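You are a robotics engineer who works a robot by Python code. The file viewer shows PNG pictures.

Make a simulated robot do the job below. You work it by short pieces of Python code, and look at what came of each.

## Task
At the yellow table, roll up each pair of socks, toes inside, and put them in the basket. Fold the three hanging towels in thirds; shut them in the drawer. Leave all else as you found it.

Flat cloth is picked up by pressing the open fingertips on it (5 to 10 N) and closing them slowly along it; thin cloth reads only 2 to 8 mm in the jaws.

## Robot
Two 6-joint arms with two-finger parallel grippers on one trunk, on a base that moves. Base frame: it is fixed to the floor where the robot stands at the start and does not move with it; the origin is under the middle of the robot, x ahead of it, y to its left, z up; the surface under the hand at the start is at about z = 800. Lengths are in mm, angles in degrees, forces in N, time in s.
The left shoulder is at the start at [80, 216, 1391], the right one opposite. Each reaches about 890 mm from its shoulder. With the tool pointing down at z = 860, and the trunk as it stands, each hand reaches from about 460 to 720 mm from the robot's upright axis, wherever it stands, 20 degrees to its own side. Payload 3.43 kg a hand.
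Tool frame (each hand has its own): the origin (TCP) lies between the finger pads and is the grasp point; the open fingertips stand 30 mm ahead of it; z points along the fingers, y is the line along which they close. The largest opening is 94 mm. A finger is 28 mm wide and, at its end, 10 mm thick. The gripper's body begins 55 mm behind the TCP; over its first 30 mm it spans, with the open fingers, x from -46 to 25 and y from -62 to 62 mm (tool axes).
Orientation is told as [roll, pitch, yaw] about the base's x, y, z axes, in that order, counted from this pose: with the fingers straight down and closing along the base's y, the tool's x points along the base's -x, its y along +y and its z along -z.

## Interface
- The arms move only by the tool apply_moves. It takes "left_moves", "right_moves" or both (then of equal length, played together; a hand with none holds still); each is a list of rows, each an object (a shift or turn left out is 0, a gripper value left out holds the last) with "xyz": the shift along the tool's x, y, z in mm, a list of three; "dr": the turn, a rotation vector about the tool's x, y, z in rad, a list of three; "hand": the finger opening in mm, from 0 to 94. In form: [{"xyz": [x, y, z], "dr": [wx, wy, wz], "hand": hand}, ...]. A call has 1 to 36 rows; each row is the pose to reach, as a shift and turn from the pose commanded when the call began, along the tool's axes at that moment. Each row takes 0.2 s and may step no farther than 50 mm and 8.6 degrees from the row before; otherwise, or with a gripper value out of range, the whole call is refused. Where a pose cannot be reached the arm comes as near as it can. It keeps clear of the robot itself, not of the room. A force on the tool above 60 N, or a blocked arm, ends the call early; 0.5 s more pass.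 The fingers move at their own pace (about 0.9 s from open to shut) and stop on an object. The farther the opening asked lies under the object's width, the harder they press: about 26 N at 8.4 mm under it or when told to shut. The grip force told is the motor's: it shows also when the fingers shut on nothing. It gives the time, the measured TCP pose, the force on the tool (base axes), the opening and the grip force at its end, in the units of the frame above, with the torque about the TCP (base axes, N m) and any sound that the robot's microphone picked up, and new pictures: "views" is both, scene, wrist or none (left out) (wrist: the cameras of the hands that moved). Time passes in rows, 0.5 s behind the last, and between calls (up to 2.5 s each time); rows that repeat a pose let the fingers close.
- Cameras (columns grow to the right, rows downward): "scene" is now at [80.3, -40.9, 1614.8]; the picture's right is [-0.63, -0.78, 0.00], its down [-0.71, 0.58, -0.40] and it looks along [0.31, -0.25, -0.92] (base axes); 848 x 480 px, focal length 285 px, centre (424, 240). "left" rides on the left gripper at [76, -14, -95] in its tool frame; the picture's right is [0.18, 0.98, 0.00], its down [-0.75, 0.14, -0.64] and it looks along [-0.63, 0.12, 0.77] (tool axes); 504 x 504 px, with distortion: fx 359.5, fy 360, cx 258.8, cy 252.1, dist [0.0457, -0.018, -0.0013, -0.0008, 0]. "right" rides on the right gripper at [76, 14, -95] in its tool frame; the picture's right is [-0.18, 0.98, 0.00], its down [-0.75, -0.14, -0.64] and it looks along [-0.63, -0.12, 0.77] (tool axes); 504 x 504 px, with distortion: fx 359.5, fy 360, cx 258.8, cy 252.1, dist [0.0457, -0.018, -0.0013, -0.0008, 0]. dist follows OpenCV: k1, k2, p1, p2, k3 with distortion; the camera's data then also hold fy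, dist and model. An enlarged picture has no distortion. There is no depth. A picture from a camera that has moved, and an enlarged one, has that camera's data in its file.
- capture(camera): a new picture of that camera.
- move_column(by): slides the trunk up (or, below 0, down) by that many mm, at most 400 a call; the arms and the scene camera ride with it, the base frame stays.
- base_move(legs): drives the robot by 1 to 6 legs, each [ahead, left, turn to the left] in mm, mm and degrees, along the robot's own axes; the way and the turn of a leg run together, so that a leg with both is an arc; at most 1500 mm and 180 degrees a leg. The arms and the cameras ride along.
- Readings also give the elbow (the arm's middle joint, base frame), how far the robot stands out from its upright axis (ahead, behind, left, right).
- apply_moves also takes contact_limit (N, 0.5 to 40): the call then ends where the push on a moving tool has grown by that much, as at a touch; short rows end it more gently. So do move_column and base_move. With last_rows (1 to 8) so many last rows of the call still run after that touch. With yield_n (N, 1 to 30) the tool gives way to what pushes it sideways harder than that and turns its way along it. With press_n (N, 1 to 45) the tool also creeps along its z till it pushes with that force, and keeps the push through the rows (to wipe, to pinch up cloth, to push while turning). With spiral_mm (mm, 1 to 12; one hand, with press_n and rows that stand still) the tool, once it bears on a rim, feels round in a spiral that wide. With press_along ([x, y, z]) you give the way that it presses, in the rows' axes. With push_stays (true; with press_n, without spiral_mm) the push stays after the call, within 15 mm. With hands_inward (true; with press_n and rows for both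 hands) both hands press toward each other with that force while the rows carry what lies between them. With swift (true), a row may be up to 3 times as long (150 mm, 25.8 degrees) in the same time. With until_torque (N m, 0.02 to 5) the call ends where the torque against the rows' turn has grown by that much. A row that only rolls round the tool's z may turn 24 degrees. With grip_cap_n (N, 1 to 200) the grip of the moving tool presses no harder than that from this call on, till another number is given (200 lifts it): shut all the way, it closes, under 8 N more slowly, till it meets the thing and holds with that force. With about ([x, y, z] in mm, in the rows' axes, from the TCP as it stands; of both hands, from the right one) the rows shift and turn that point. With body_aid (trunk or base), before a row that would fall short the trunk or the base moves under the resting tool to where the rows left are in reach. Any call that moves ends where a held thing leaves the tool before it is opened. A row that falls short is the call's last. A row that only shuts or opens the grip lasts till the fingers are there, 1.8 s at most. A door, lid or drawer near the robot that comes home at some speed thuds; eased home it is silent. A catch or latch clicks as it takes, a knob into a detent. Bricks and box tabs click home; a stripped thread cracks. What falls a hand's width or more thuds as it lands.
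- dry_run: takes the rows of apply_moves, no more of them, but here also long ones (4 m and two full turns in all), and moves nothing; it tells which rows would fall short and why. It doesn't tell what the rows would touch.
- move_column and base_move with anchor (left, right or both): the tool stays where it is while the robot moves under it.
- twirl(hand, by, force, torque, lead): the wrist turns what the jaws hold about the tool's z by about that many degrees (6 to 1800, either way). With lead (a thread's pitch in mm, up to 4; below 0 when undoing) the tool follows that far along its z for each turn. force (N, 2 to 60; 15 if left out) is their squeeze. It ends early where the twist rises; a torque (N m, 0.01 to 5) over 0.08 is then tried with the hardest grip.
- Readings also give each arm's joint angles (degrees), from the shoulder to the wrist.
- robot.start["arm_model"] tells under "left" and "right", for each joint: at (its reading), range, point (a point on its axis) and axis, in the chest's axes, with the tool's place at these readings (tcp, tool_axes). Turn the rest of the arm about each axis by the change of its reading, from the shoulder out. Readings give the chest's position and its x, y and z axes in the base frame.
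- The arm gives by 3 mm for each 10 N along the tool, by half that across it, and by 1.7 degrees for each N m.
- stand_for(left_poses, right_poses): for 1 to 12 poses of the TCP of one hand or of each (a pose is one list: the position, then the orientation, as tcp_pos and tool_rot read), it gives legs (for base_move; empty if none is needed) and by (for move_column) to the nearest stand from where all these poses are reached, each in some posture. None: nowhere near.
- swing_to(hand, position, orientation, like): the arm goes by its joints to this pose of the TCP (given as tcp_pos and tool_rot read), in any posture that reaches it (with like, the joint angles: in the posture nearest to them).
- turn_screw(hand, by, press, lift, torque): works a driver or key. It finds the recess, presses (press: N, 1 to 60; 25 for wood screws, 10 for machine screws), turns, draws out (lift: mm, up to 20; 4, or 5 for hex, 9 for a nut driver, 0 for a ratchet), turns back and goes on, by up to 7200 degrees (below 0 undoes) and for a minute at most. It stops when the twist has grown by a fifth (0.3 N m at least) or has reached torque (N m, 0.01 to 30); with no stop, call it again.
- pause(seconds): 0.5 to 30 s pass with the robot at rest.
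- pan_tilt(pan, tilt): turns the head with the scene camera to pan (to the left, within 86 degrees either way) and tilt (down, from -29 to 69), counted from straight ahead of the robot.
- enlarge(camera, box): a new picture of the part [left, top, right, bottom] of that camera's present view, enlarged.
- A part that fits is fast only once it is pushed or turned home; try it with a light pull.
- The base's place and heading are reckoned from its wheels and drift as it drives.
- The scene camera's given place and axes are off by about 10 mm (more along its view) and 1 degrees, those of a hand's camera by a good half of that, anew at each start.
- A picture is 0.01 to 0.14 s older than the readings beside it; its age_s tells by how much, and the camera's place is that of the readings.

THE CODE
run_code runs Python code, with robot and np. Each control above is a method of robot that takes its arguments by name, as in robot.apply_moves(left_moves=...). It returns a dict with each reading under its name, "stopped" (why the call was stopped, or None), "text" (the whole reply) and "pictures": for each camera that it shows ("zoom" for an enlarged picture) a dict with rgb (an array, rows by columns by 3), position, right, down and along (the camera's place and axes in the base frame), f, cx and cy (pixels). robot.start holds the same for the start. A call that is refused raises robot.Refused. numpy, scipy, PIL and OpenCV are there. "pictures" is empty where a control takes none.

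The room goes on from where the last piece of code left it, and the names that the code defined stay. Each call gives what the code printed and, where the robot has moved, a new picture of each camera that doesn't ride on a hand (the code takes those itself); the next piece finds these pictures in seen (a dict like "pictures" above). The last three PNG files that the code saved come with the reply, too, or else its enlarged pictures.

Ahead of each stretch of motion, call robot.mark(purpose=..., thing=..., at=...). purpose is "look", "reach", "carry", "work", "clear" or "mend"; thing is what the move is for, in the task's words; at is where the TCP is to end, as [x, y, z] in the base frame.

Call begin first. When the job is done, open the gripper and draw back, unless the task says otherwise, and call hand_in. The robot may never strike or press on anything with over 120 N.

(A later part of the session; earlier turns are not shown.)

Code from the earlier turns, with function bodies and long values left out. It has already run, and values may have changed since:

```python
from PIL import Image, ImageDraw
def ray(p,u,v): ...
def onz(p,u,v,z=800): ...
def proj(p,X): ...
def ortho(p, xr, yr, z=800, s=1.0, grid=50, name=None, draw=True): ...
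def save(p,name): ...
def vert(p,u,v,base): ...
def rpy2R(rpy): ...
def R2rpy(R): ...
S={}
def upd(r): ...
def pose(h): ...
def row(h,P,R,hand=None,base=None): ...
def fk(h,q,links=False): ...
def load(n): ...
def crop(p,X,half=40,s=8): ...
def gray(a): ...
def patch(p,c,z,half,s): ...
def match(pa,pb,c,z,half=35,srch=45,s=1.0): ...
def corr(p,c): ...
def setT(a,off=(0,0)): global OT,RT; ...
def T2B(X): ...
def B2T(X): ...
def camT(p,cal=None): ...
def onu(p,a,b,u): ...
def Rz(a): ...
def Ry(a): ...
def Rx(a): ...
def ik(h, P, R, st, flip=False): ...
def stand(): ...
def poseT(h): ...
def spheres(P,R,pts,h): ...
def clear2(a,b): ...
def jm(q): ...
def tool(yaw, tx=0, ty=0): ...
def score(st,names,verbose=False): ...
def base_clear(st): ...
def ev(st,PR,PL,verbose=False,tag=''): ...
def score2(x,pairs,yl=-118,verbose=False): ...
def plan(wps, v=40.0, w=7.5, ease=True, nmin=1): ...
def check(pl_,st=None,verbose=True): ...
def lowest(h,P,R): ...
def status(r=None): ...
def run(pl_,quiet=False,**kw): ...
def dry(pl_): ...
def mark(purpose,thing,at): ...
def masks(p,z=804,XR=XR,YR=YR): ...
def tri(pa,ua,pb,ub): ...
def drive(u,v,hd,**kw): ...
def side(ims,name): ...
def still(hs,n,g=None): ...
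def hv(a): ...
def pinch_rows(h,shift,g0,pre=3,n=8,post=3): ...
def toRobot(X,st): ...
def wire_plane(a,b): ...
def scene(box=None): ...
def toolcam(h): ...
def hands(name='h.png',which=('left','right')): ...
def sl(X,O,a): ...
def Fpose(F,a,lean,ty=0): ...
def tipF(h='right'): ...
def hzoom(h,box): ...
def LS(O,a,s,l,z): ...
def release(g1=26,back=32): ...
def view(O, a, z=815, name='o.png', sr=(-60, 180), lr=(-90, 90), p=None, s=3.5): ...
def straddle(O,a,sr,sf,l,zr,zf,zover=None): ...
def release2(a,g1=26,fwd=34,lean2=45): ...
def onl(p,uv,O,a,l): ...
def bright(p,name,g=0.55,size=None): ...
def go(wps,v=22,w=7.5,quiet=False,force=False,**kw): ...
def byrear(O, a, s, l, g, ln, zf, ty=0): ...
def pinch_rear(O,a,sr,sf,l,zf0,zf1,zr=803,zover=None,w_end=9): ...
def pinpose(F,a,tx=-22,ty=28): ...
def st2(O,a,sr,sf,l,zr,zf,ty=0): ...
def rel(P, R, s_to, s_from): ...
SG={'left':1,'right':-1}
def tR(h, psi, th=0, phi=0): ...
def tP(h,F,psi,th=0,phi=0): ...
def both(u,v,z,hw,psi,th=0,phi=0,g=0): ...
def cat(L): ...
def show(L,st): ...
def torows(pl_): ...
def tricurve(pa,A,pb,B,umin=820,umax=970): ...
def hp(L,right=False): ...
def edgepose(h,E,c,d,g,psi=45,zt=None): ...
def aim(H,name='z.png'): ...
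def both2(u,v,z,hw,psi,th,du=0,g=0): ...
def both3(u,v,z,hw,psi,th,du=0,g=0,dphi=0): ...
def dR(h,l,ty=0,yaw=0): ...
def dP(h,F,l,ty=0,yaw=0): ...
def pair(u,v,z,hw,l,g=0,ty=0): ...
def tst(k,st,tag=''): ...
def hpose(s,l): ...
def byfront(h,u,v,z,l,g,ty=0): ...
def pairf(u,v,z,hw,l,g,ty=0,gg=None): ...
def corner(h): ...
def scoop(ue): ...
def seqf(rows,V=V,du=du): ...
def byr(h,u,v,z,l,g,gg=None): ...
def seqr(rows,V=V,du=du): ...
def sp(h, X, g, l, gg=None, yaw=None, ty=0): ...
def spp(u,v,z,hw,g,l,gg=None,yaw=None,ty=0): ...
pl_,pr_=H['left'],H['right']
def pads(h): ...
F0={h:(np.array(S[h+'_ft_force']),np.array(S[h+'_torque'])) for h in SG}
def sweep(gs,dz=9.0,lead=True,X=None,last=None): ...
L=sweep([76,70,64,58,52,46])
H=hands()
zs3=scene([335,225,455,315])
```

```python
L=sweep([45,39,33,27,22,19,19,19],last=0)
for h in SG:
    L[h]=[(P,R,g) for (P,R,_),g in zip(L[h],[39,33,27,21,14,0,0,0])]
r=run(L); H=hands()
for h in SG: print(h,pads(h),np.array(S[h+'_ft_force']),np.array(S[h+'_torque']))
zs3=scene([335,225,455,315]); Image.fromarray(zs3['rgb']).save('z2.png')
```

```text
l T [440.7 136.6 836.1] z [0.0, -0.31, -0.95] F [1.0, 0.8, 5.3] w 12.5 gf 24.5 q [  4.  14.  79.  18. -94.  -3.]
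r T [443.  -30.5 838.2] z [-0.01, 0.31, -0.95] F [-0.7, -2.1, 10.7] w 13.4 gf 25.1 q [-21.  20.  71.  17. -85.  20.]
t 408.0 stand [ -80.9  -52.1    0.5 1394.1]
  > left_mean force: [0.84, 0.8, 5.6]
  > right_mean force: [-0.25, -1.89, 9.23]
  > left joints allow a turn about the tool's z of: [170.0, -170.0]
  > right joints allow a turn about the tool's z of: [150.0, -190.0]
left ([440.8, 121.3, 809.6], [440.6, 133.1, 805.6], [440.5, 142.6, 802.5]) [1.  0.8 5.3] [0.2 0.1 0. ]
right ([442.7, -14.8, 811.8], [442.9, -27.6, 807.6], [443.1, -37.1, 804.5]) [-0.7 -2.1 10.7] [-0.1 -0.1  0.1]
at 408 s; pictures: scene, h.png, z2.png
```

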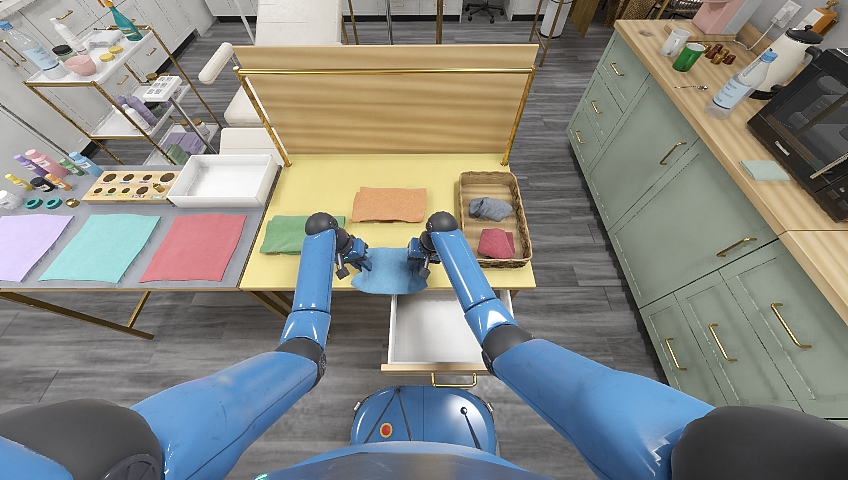

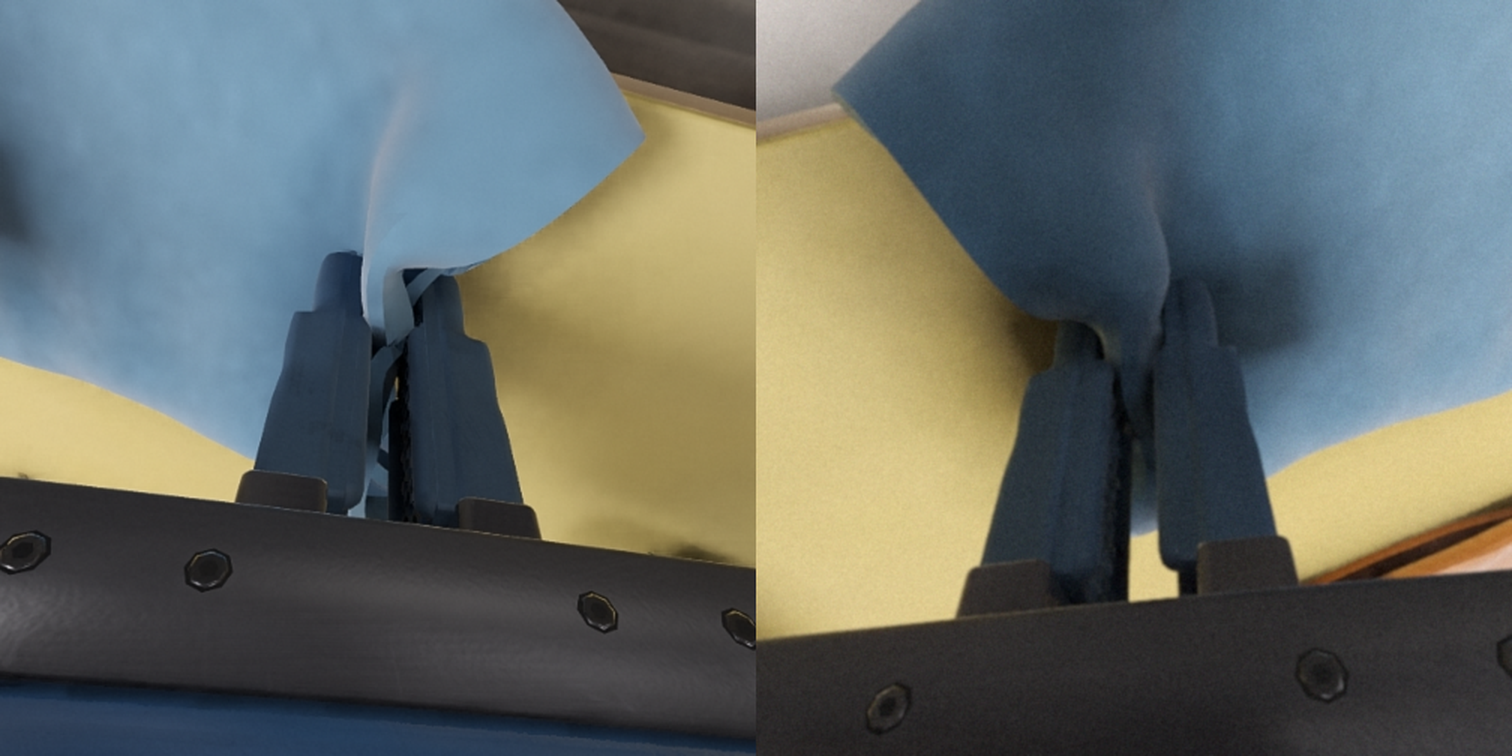

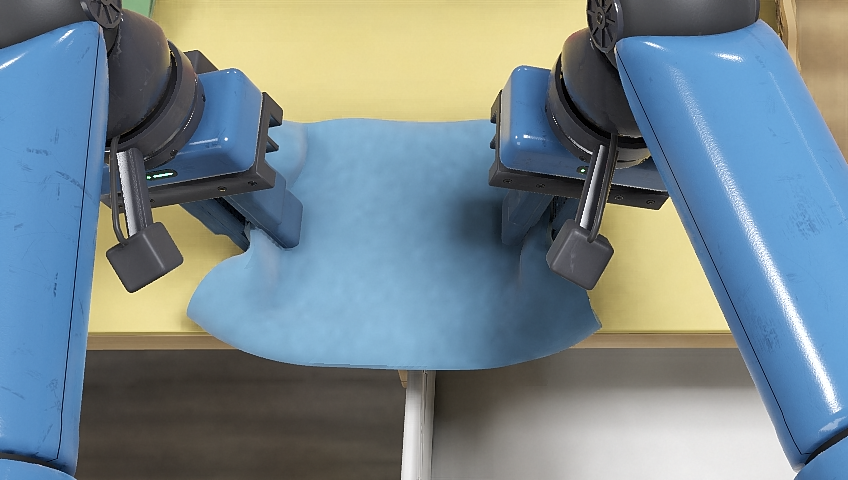

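```python
mark('carry','blue towel',[280,-215,720])
L=cat([spp(442,53,z,hw,13,l,0) for z,hw,l in((816,67,18),(826,64,19),(840,60,20),(852,58,20),(858,57,20))]); check(L); dry(L)
r=run(L); H=hands()
zs3=scene([335,225,455,315]); Image.fromarray(zs3['rgb']).save('z2.png')
```

```text
left rows 5 joint margins [103.  80.  60. 144.  14. 170.] slack 114 elbow low 996 body low 875
right rows 5 joint margins [ 86.  86.  68. 145.  24. 150.] slack 88 elbow low 1010 body low 875
arm-arm 54
dry: every row is in reach
l T [440.3 125.6 880.8] z [0.0, -0.34, -0.94] F [0.5, -0.7, 0.2] w 12.2 gf 24.4 q [   4.   14.   87.   20. -101.    1.]
r T [442.8 -20.  879.2] z [-0.01, 0.34, -0.94] F [0.0, -0.3, 0.6] w 11.9 gf 21.8 q [-22.  20.  78.  18. -91.  22.]
t 409.3 stand [ -79.3  -51.8    0.5 1394. ]
  > left joints allow a turn about the tool's z of: [170.0, -170.0]
  > right joints allow a turn about the tool's z of: [150.0, -190.0]
at 409 s; pictures: scene, h.png, z2.png
```

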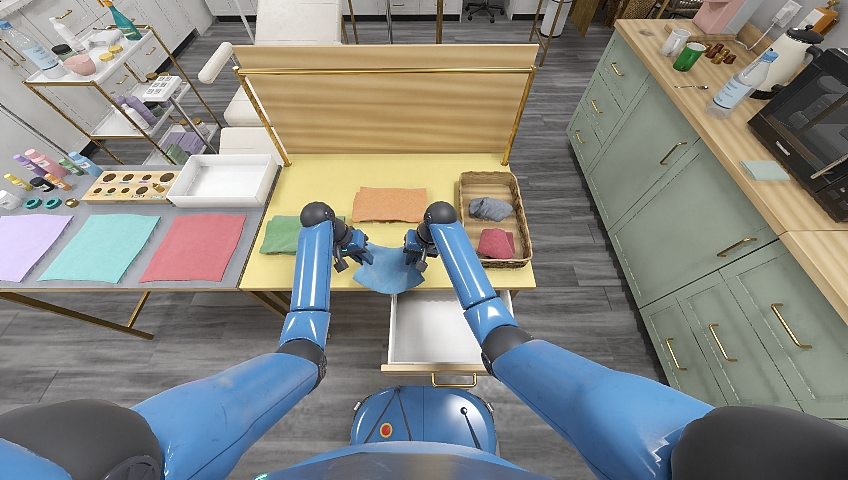

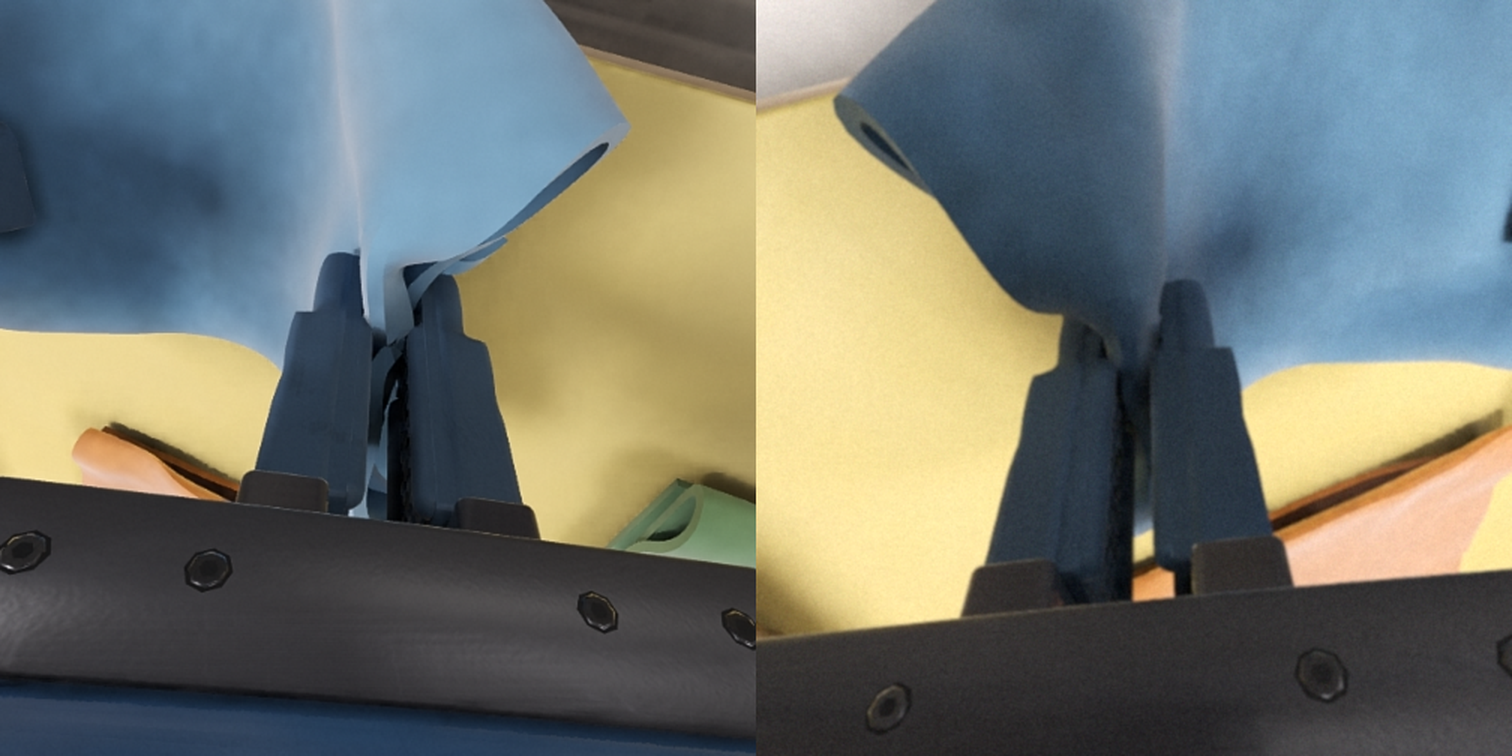

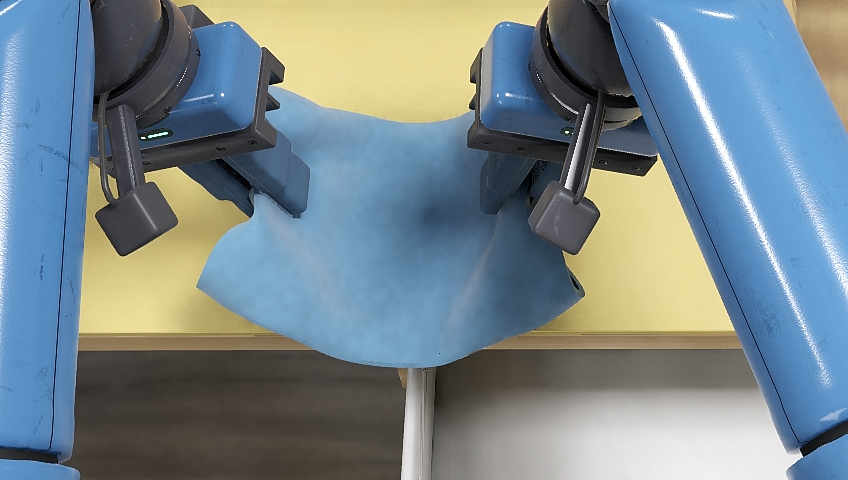

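```python
wp=cat([spp(*k,57,12,20,0) for k in((425,35,868),(350,-60,874),(292,-130,858),(283,-141,820),(283,-141,765))])
pl0=plan(wp,v=26); check(pl0); dry(pl0)
r=go(wp,v=26); H=hands()
zs3=scene([370,280,550,400]); Image.fromarray(zs3['rgb']).save('z2.png')
```

```text
left rows 14 joint margins [ 77.  61.  38. 143.  11. 140.] slack 150 elbow low 974 body low 821
right rows 14 joint margins [ 86.  55.  33. 143.  10. 150.] slack 123 elbow low 974 body low 821
arm-arm 53
dry: every row is in reach
l T [282.3 -68.5 791.2] z [0.0, -0.34, -0.94] F [0.6, -0.6, 1.3] w 12.2 gf 24.9 q [-30.  -4.  93.  18. -78.  29.]
r T [ 282.6 -213.   791.8] z [-0.0, 0.34, -0.94] F [-0.4, -0.6, 2.2] w 11.9 gf 21.2 q [  4. -11.  99.  20. -90.  -5.]
t 413.1 stand [ -79.4  -51.9    0.5 1394. ]
  > left joints allow a turn about the tool's z of: [200.0, -140.0]
  > right joints allow a turn about the tool's z of: [170.0, -160.0]
at 413 s; pictures: scene, h.png, z2.png
```

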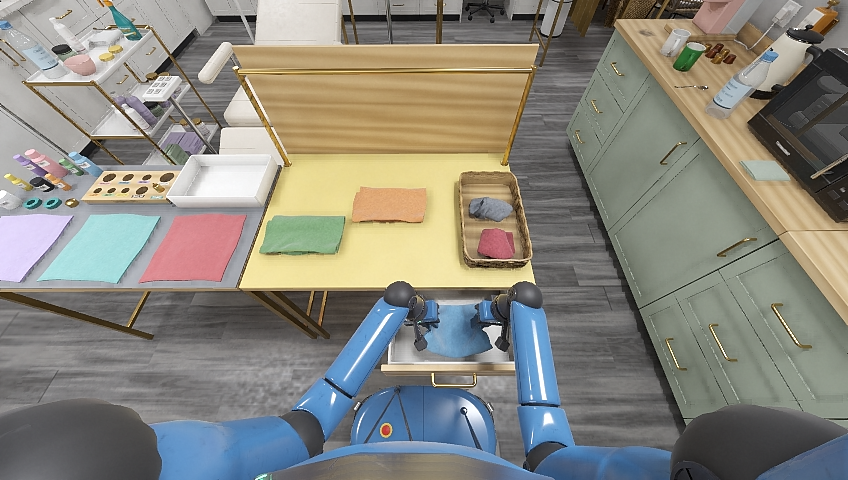

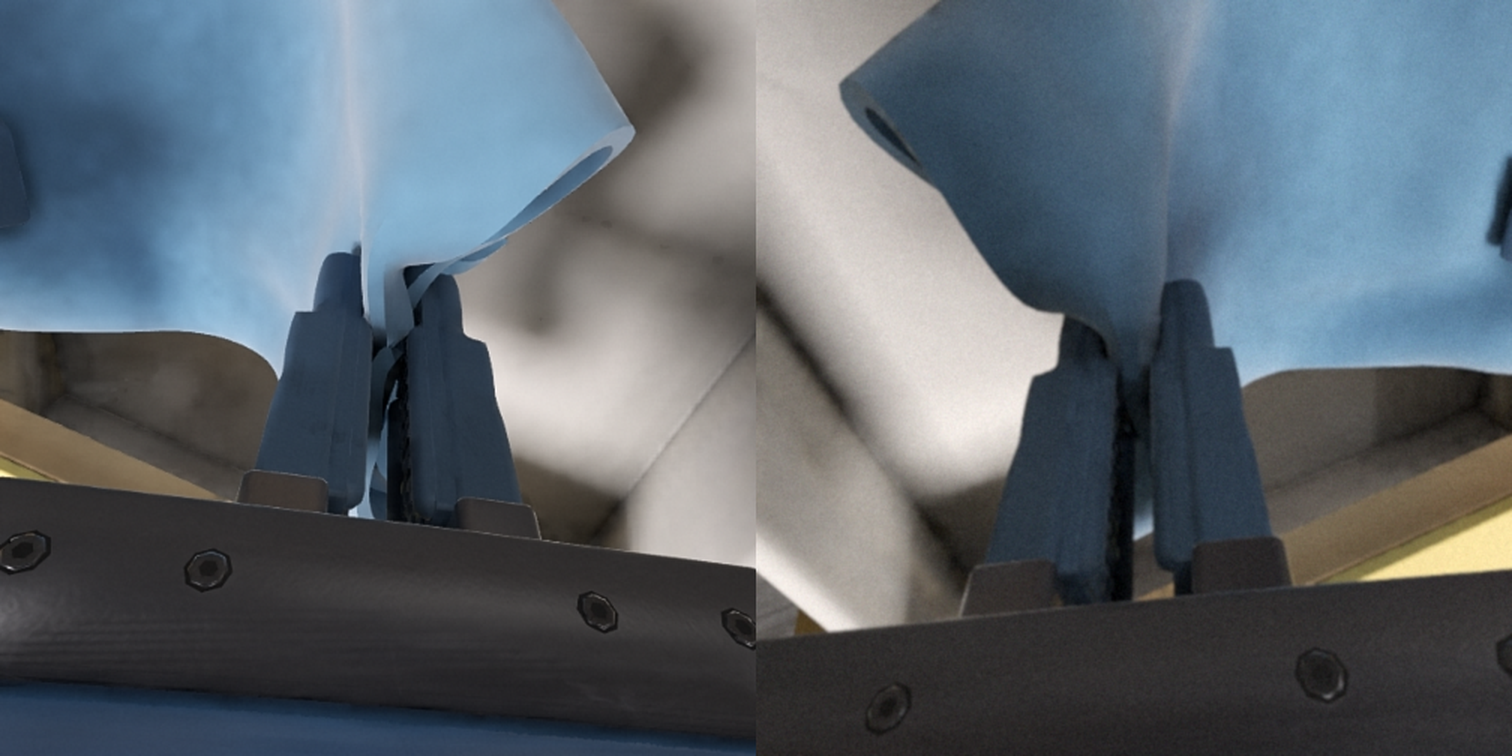

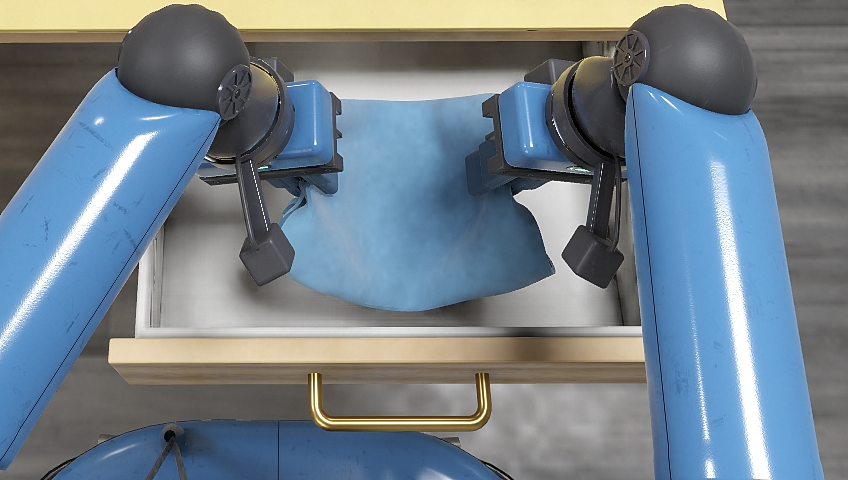

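```python
zl=hzoom('left',[200,130,380,310]); zr=hzoom('right',[130,140,310,320])
side([Image.fromarray((255*(z['rgb']/255.)**0.5).astype(np.uint8)).resize((800,800),Image.LANCZOS) for z in(zl,zr)],'z.png')
zs3=scene([410,295,500,365]); bright(zs3,'z2.png',0.8,(1400,792))
```

```text
at 413 s; pictures: z.png, z2.png
```

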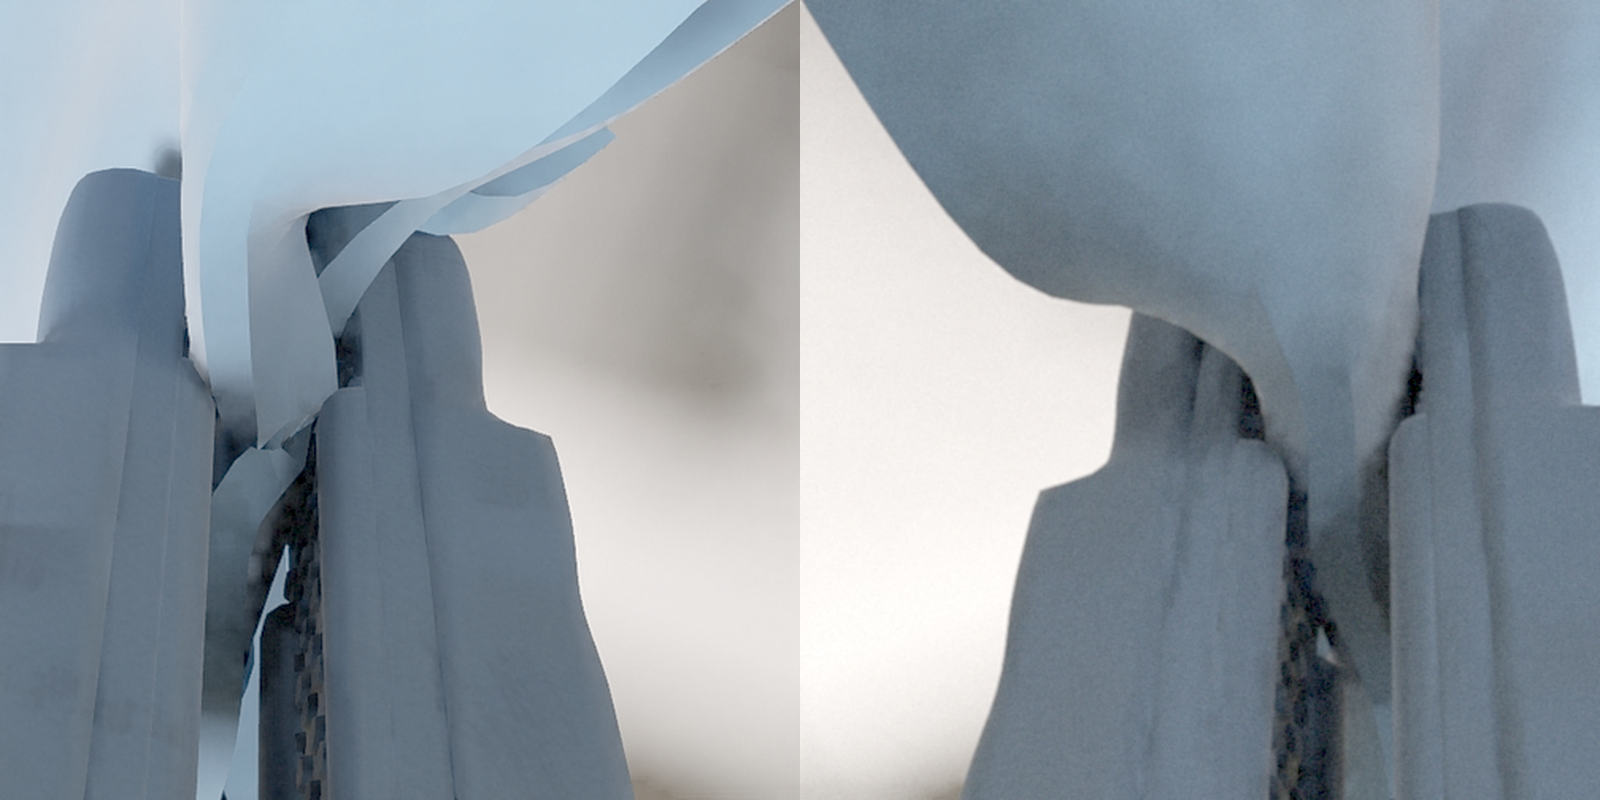

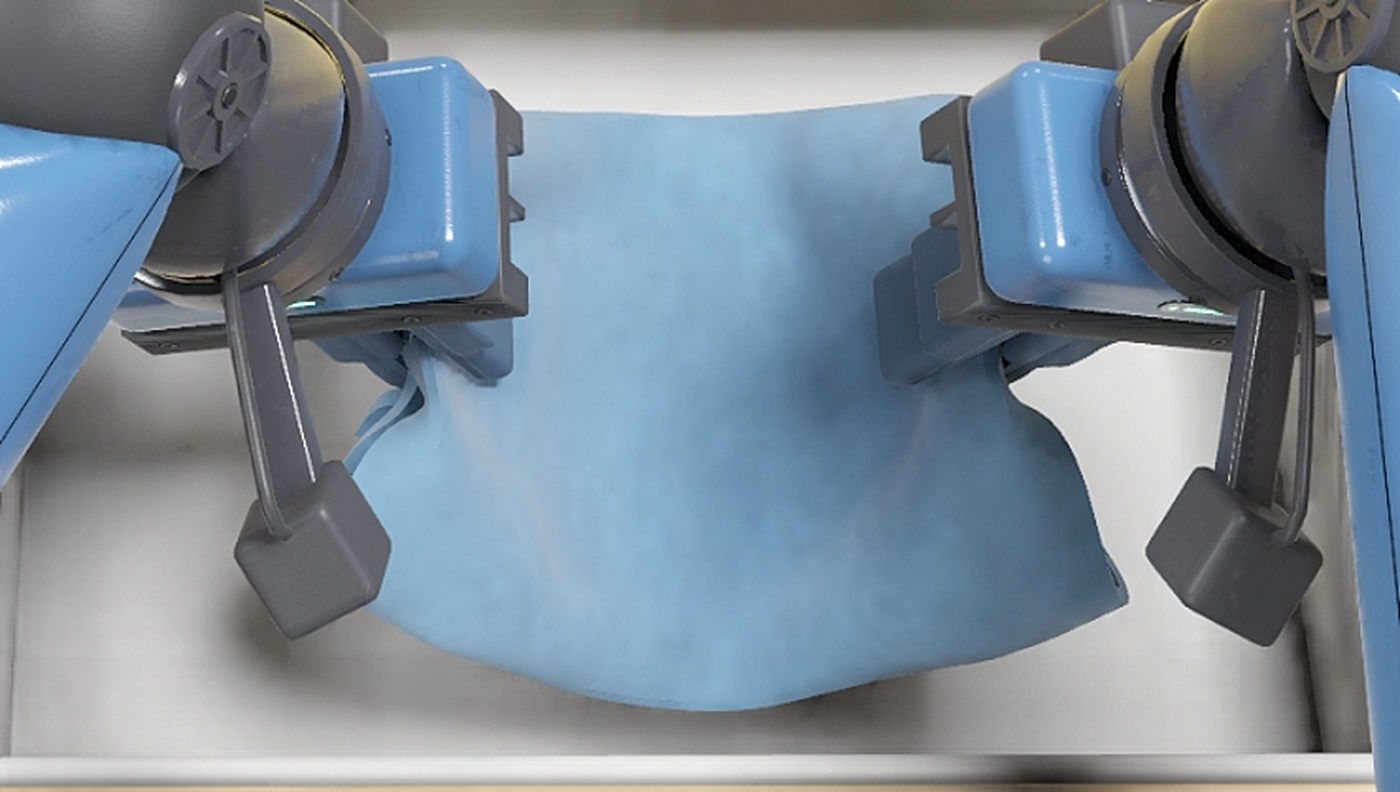

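```python
def laydown(zf,u1=302,v=-141,hw=67):
    return cat([spp(u1+du_,v,zf+dz,hw+dh,12,l,0) for du_,dz,dh,l in((-21,78,-10,20),(-22,58,-10,20),(-21,45,-10,20),(-15,35,-7,19),(-8,27,-3,16),(-3,22,-1,13),(0,19,0,11))])
def letgo(zf,u1=302,v=-141,hw=67):
    return cat([spp(u1,v,zf+19,hw,g,l,gg) for g,l,gg in((12,11,22),(22,8,36),(36,5,52),(52,2,68),(68,0,68))])
L=laydown(668); L2_=letgo(668); check({h:L[h]+L2_[h] for h in SG}); dry({h:L[h]+L2_[h] for h in SG})
r=run(L); H=hands()
zs3=scene([400,285,510,370]); bright(zs3,'z2.png',0.8,(1400,792))
```

```text
left rows 12 joint margins [ 72.  62.  58. 146.  39. 137.] slack 86 elbow low 975 body low 757
right rows 12 joint margins [103.  55.  52. 144.  29. 164.] slack 118 elbow low 974 body low 757
arm-arm 38
dry: every row is in reach
l T [300.3 -61.8 716.4] z [0.01, -0.19, -0.98] F [0.5, 1.8, 3.0] w 11.9 gf 23.8 q [-32.   3.  72.  10. -69.  30.]
r T [ 303.8 -218.8  716.6] z [-0.01, 0.19, -0.98] F [-2.3, 1.9, 6.7] w 11.9 gf 21.2 q [ -1.  -5.  81.  11. -77.  -2.]
t 415.0 stand [ -80.6  -51.6    0.5 1394.1]
  > left joints allow a turn about the tool's z of: [200.0, -140.0]
  > right joints allow a turn about the tool's z of: [170.0, -170.0]
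at 415 s; pictures: scene, h.png, z2.png
```

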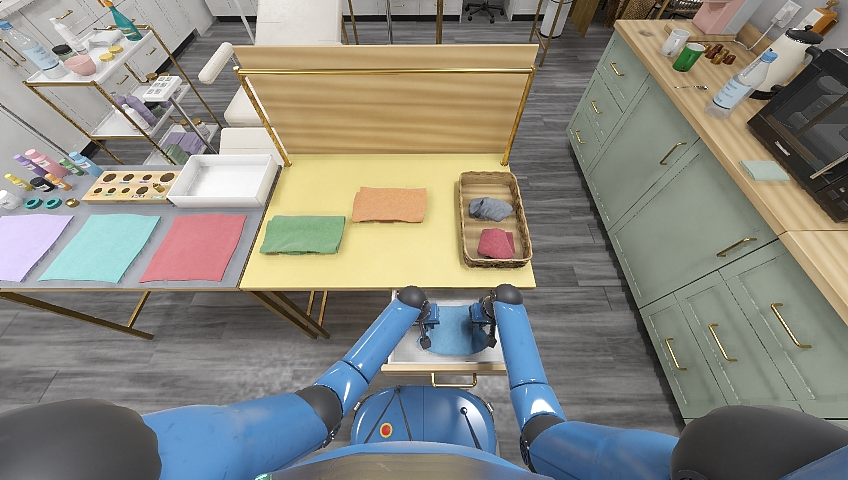

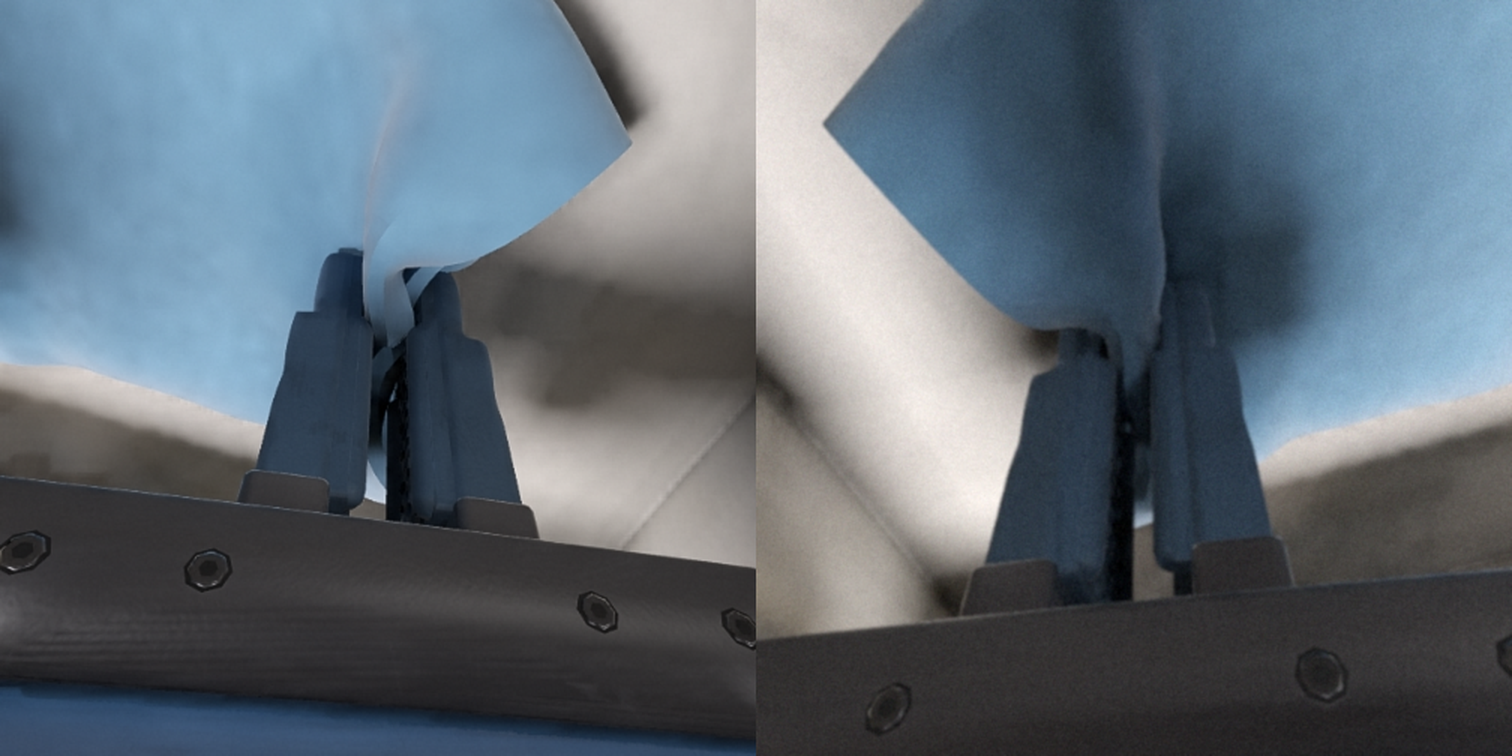

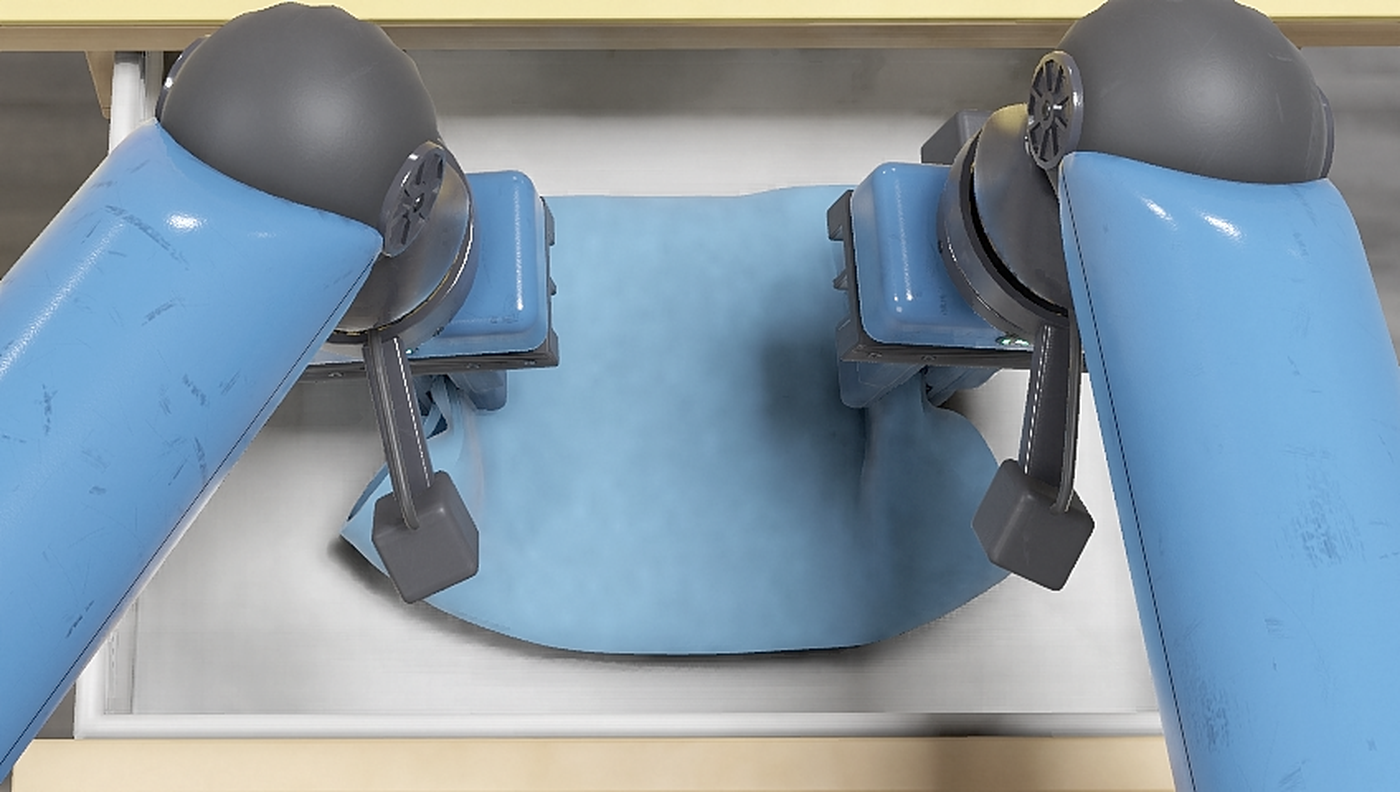

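```python
def plane_of(p,a,b):
    o,d1=ray(p,*a); _,d2=ray(p,*b); n=np.cross(d1,d2); return o,n/np.linalg.norm(n)
o,n=plane_of(H['left'],(755/1.5,400/1.5),(625/1.5,548/1.5))
k=zs3['rgb'].shape[1]/1400
for a,b in((135,700),(142,600)):
    o2,d=ray(zs3,a*k,b*k); print((o2+d*((o-o2)@n)/(d@n)).round(1))
for h in SG: print(h,pads(h),S[h+'_ft_force'],S[h+'_torque'])
zl=hzoom('left',[300,150,504,400]); zr=hzoom('right',[0,180,220,420])
side([Image.fromarray((255*(z['rgb']/255.)**0.8).astype(np.uint8)).resize((800,800),Image.LANCZOS) for z in(zl,zr)],'z.png')
```

```text
[192.5  34.1 679.2]
[223.2  33.7 680.7]
left ([300.7, -73.5, 688.1], [300.5, -61.8, 685.8], [300.3, -52.0, 683.9]) [0.5, 1.8, 3.0] [-0.12, 0.17, 0.1]
right ([303.3, -207.2, 688.3], [303.5, -218.9, 686.0], [303.7, -228.7, 684.1]) [-2.3, 1.9, 6.7] [-0.03, -0.13, 0.14]
at 415 s; pictures: z.png
```

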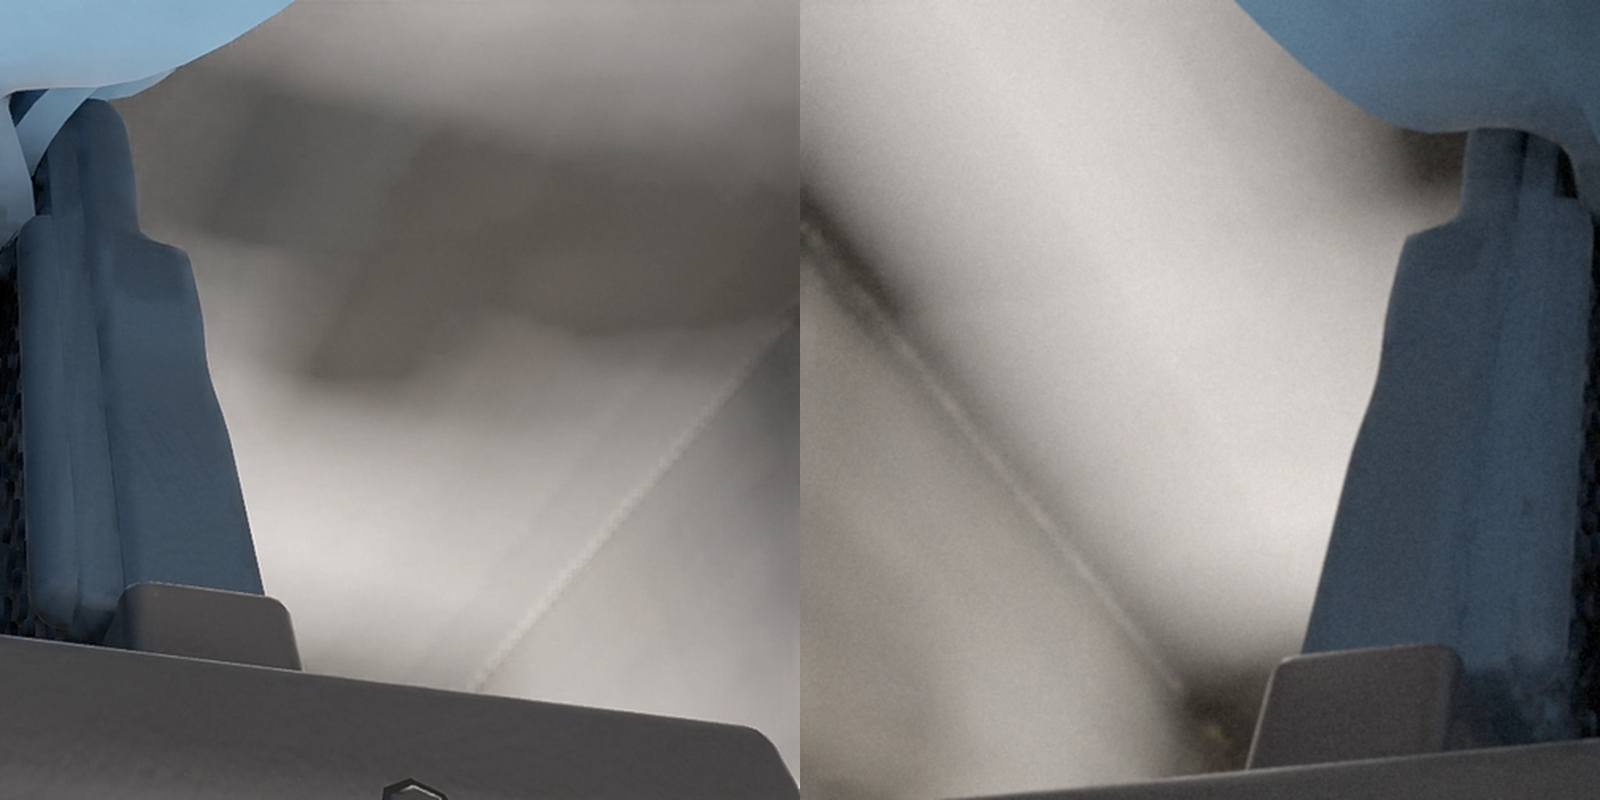

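```python
def letgo(zf,u1=302,v=-141,hw=67,dz=(13,15,16,17,19)):
    return cat([spp(u1,v,zf+z,hw,g,l,gg) for z,(g,l,gg) in zip(dz,((12,11,22),(22,8,36),(36,5,52),(52,2,70),(70,0,70)))])
mark('clear','blue towel',[303,-243,730])
L=letgo(679); r=run(L); H=hands()
zs3=scene([400,285,510,370]); bright(zs3,'z2.png',0.8,(1400,792))
```

```text
l T [300.2 -39.1 727. ] z [-0.0, 0.01, -1.0] F [0.0, 0.0, 2.6] w 69.7 gf 0.0 q [-34.   4.  74.  -0. -78.  35.]
r T [ 303.6 -243.7  726.4] z [0.0, -0.0, -1.0] F [0.6, 2.4, -0.4] w 70.3 gf 0.2 q [ -4.  -6.  85.  -0. -79.   4.]
t 416.4 stand [ -79.6  -51.8    0.5 1394. ]
  > left joints allow a turn about the tool's z of: [200.0, -130.0]
  > right joints allow a turn about the tool's z of: [160.0, -170.0]
at 416 s; pictures: scene, h.png, z2.png
```

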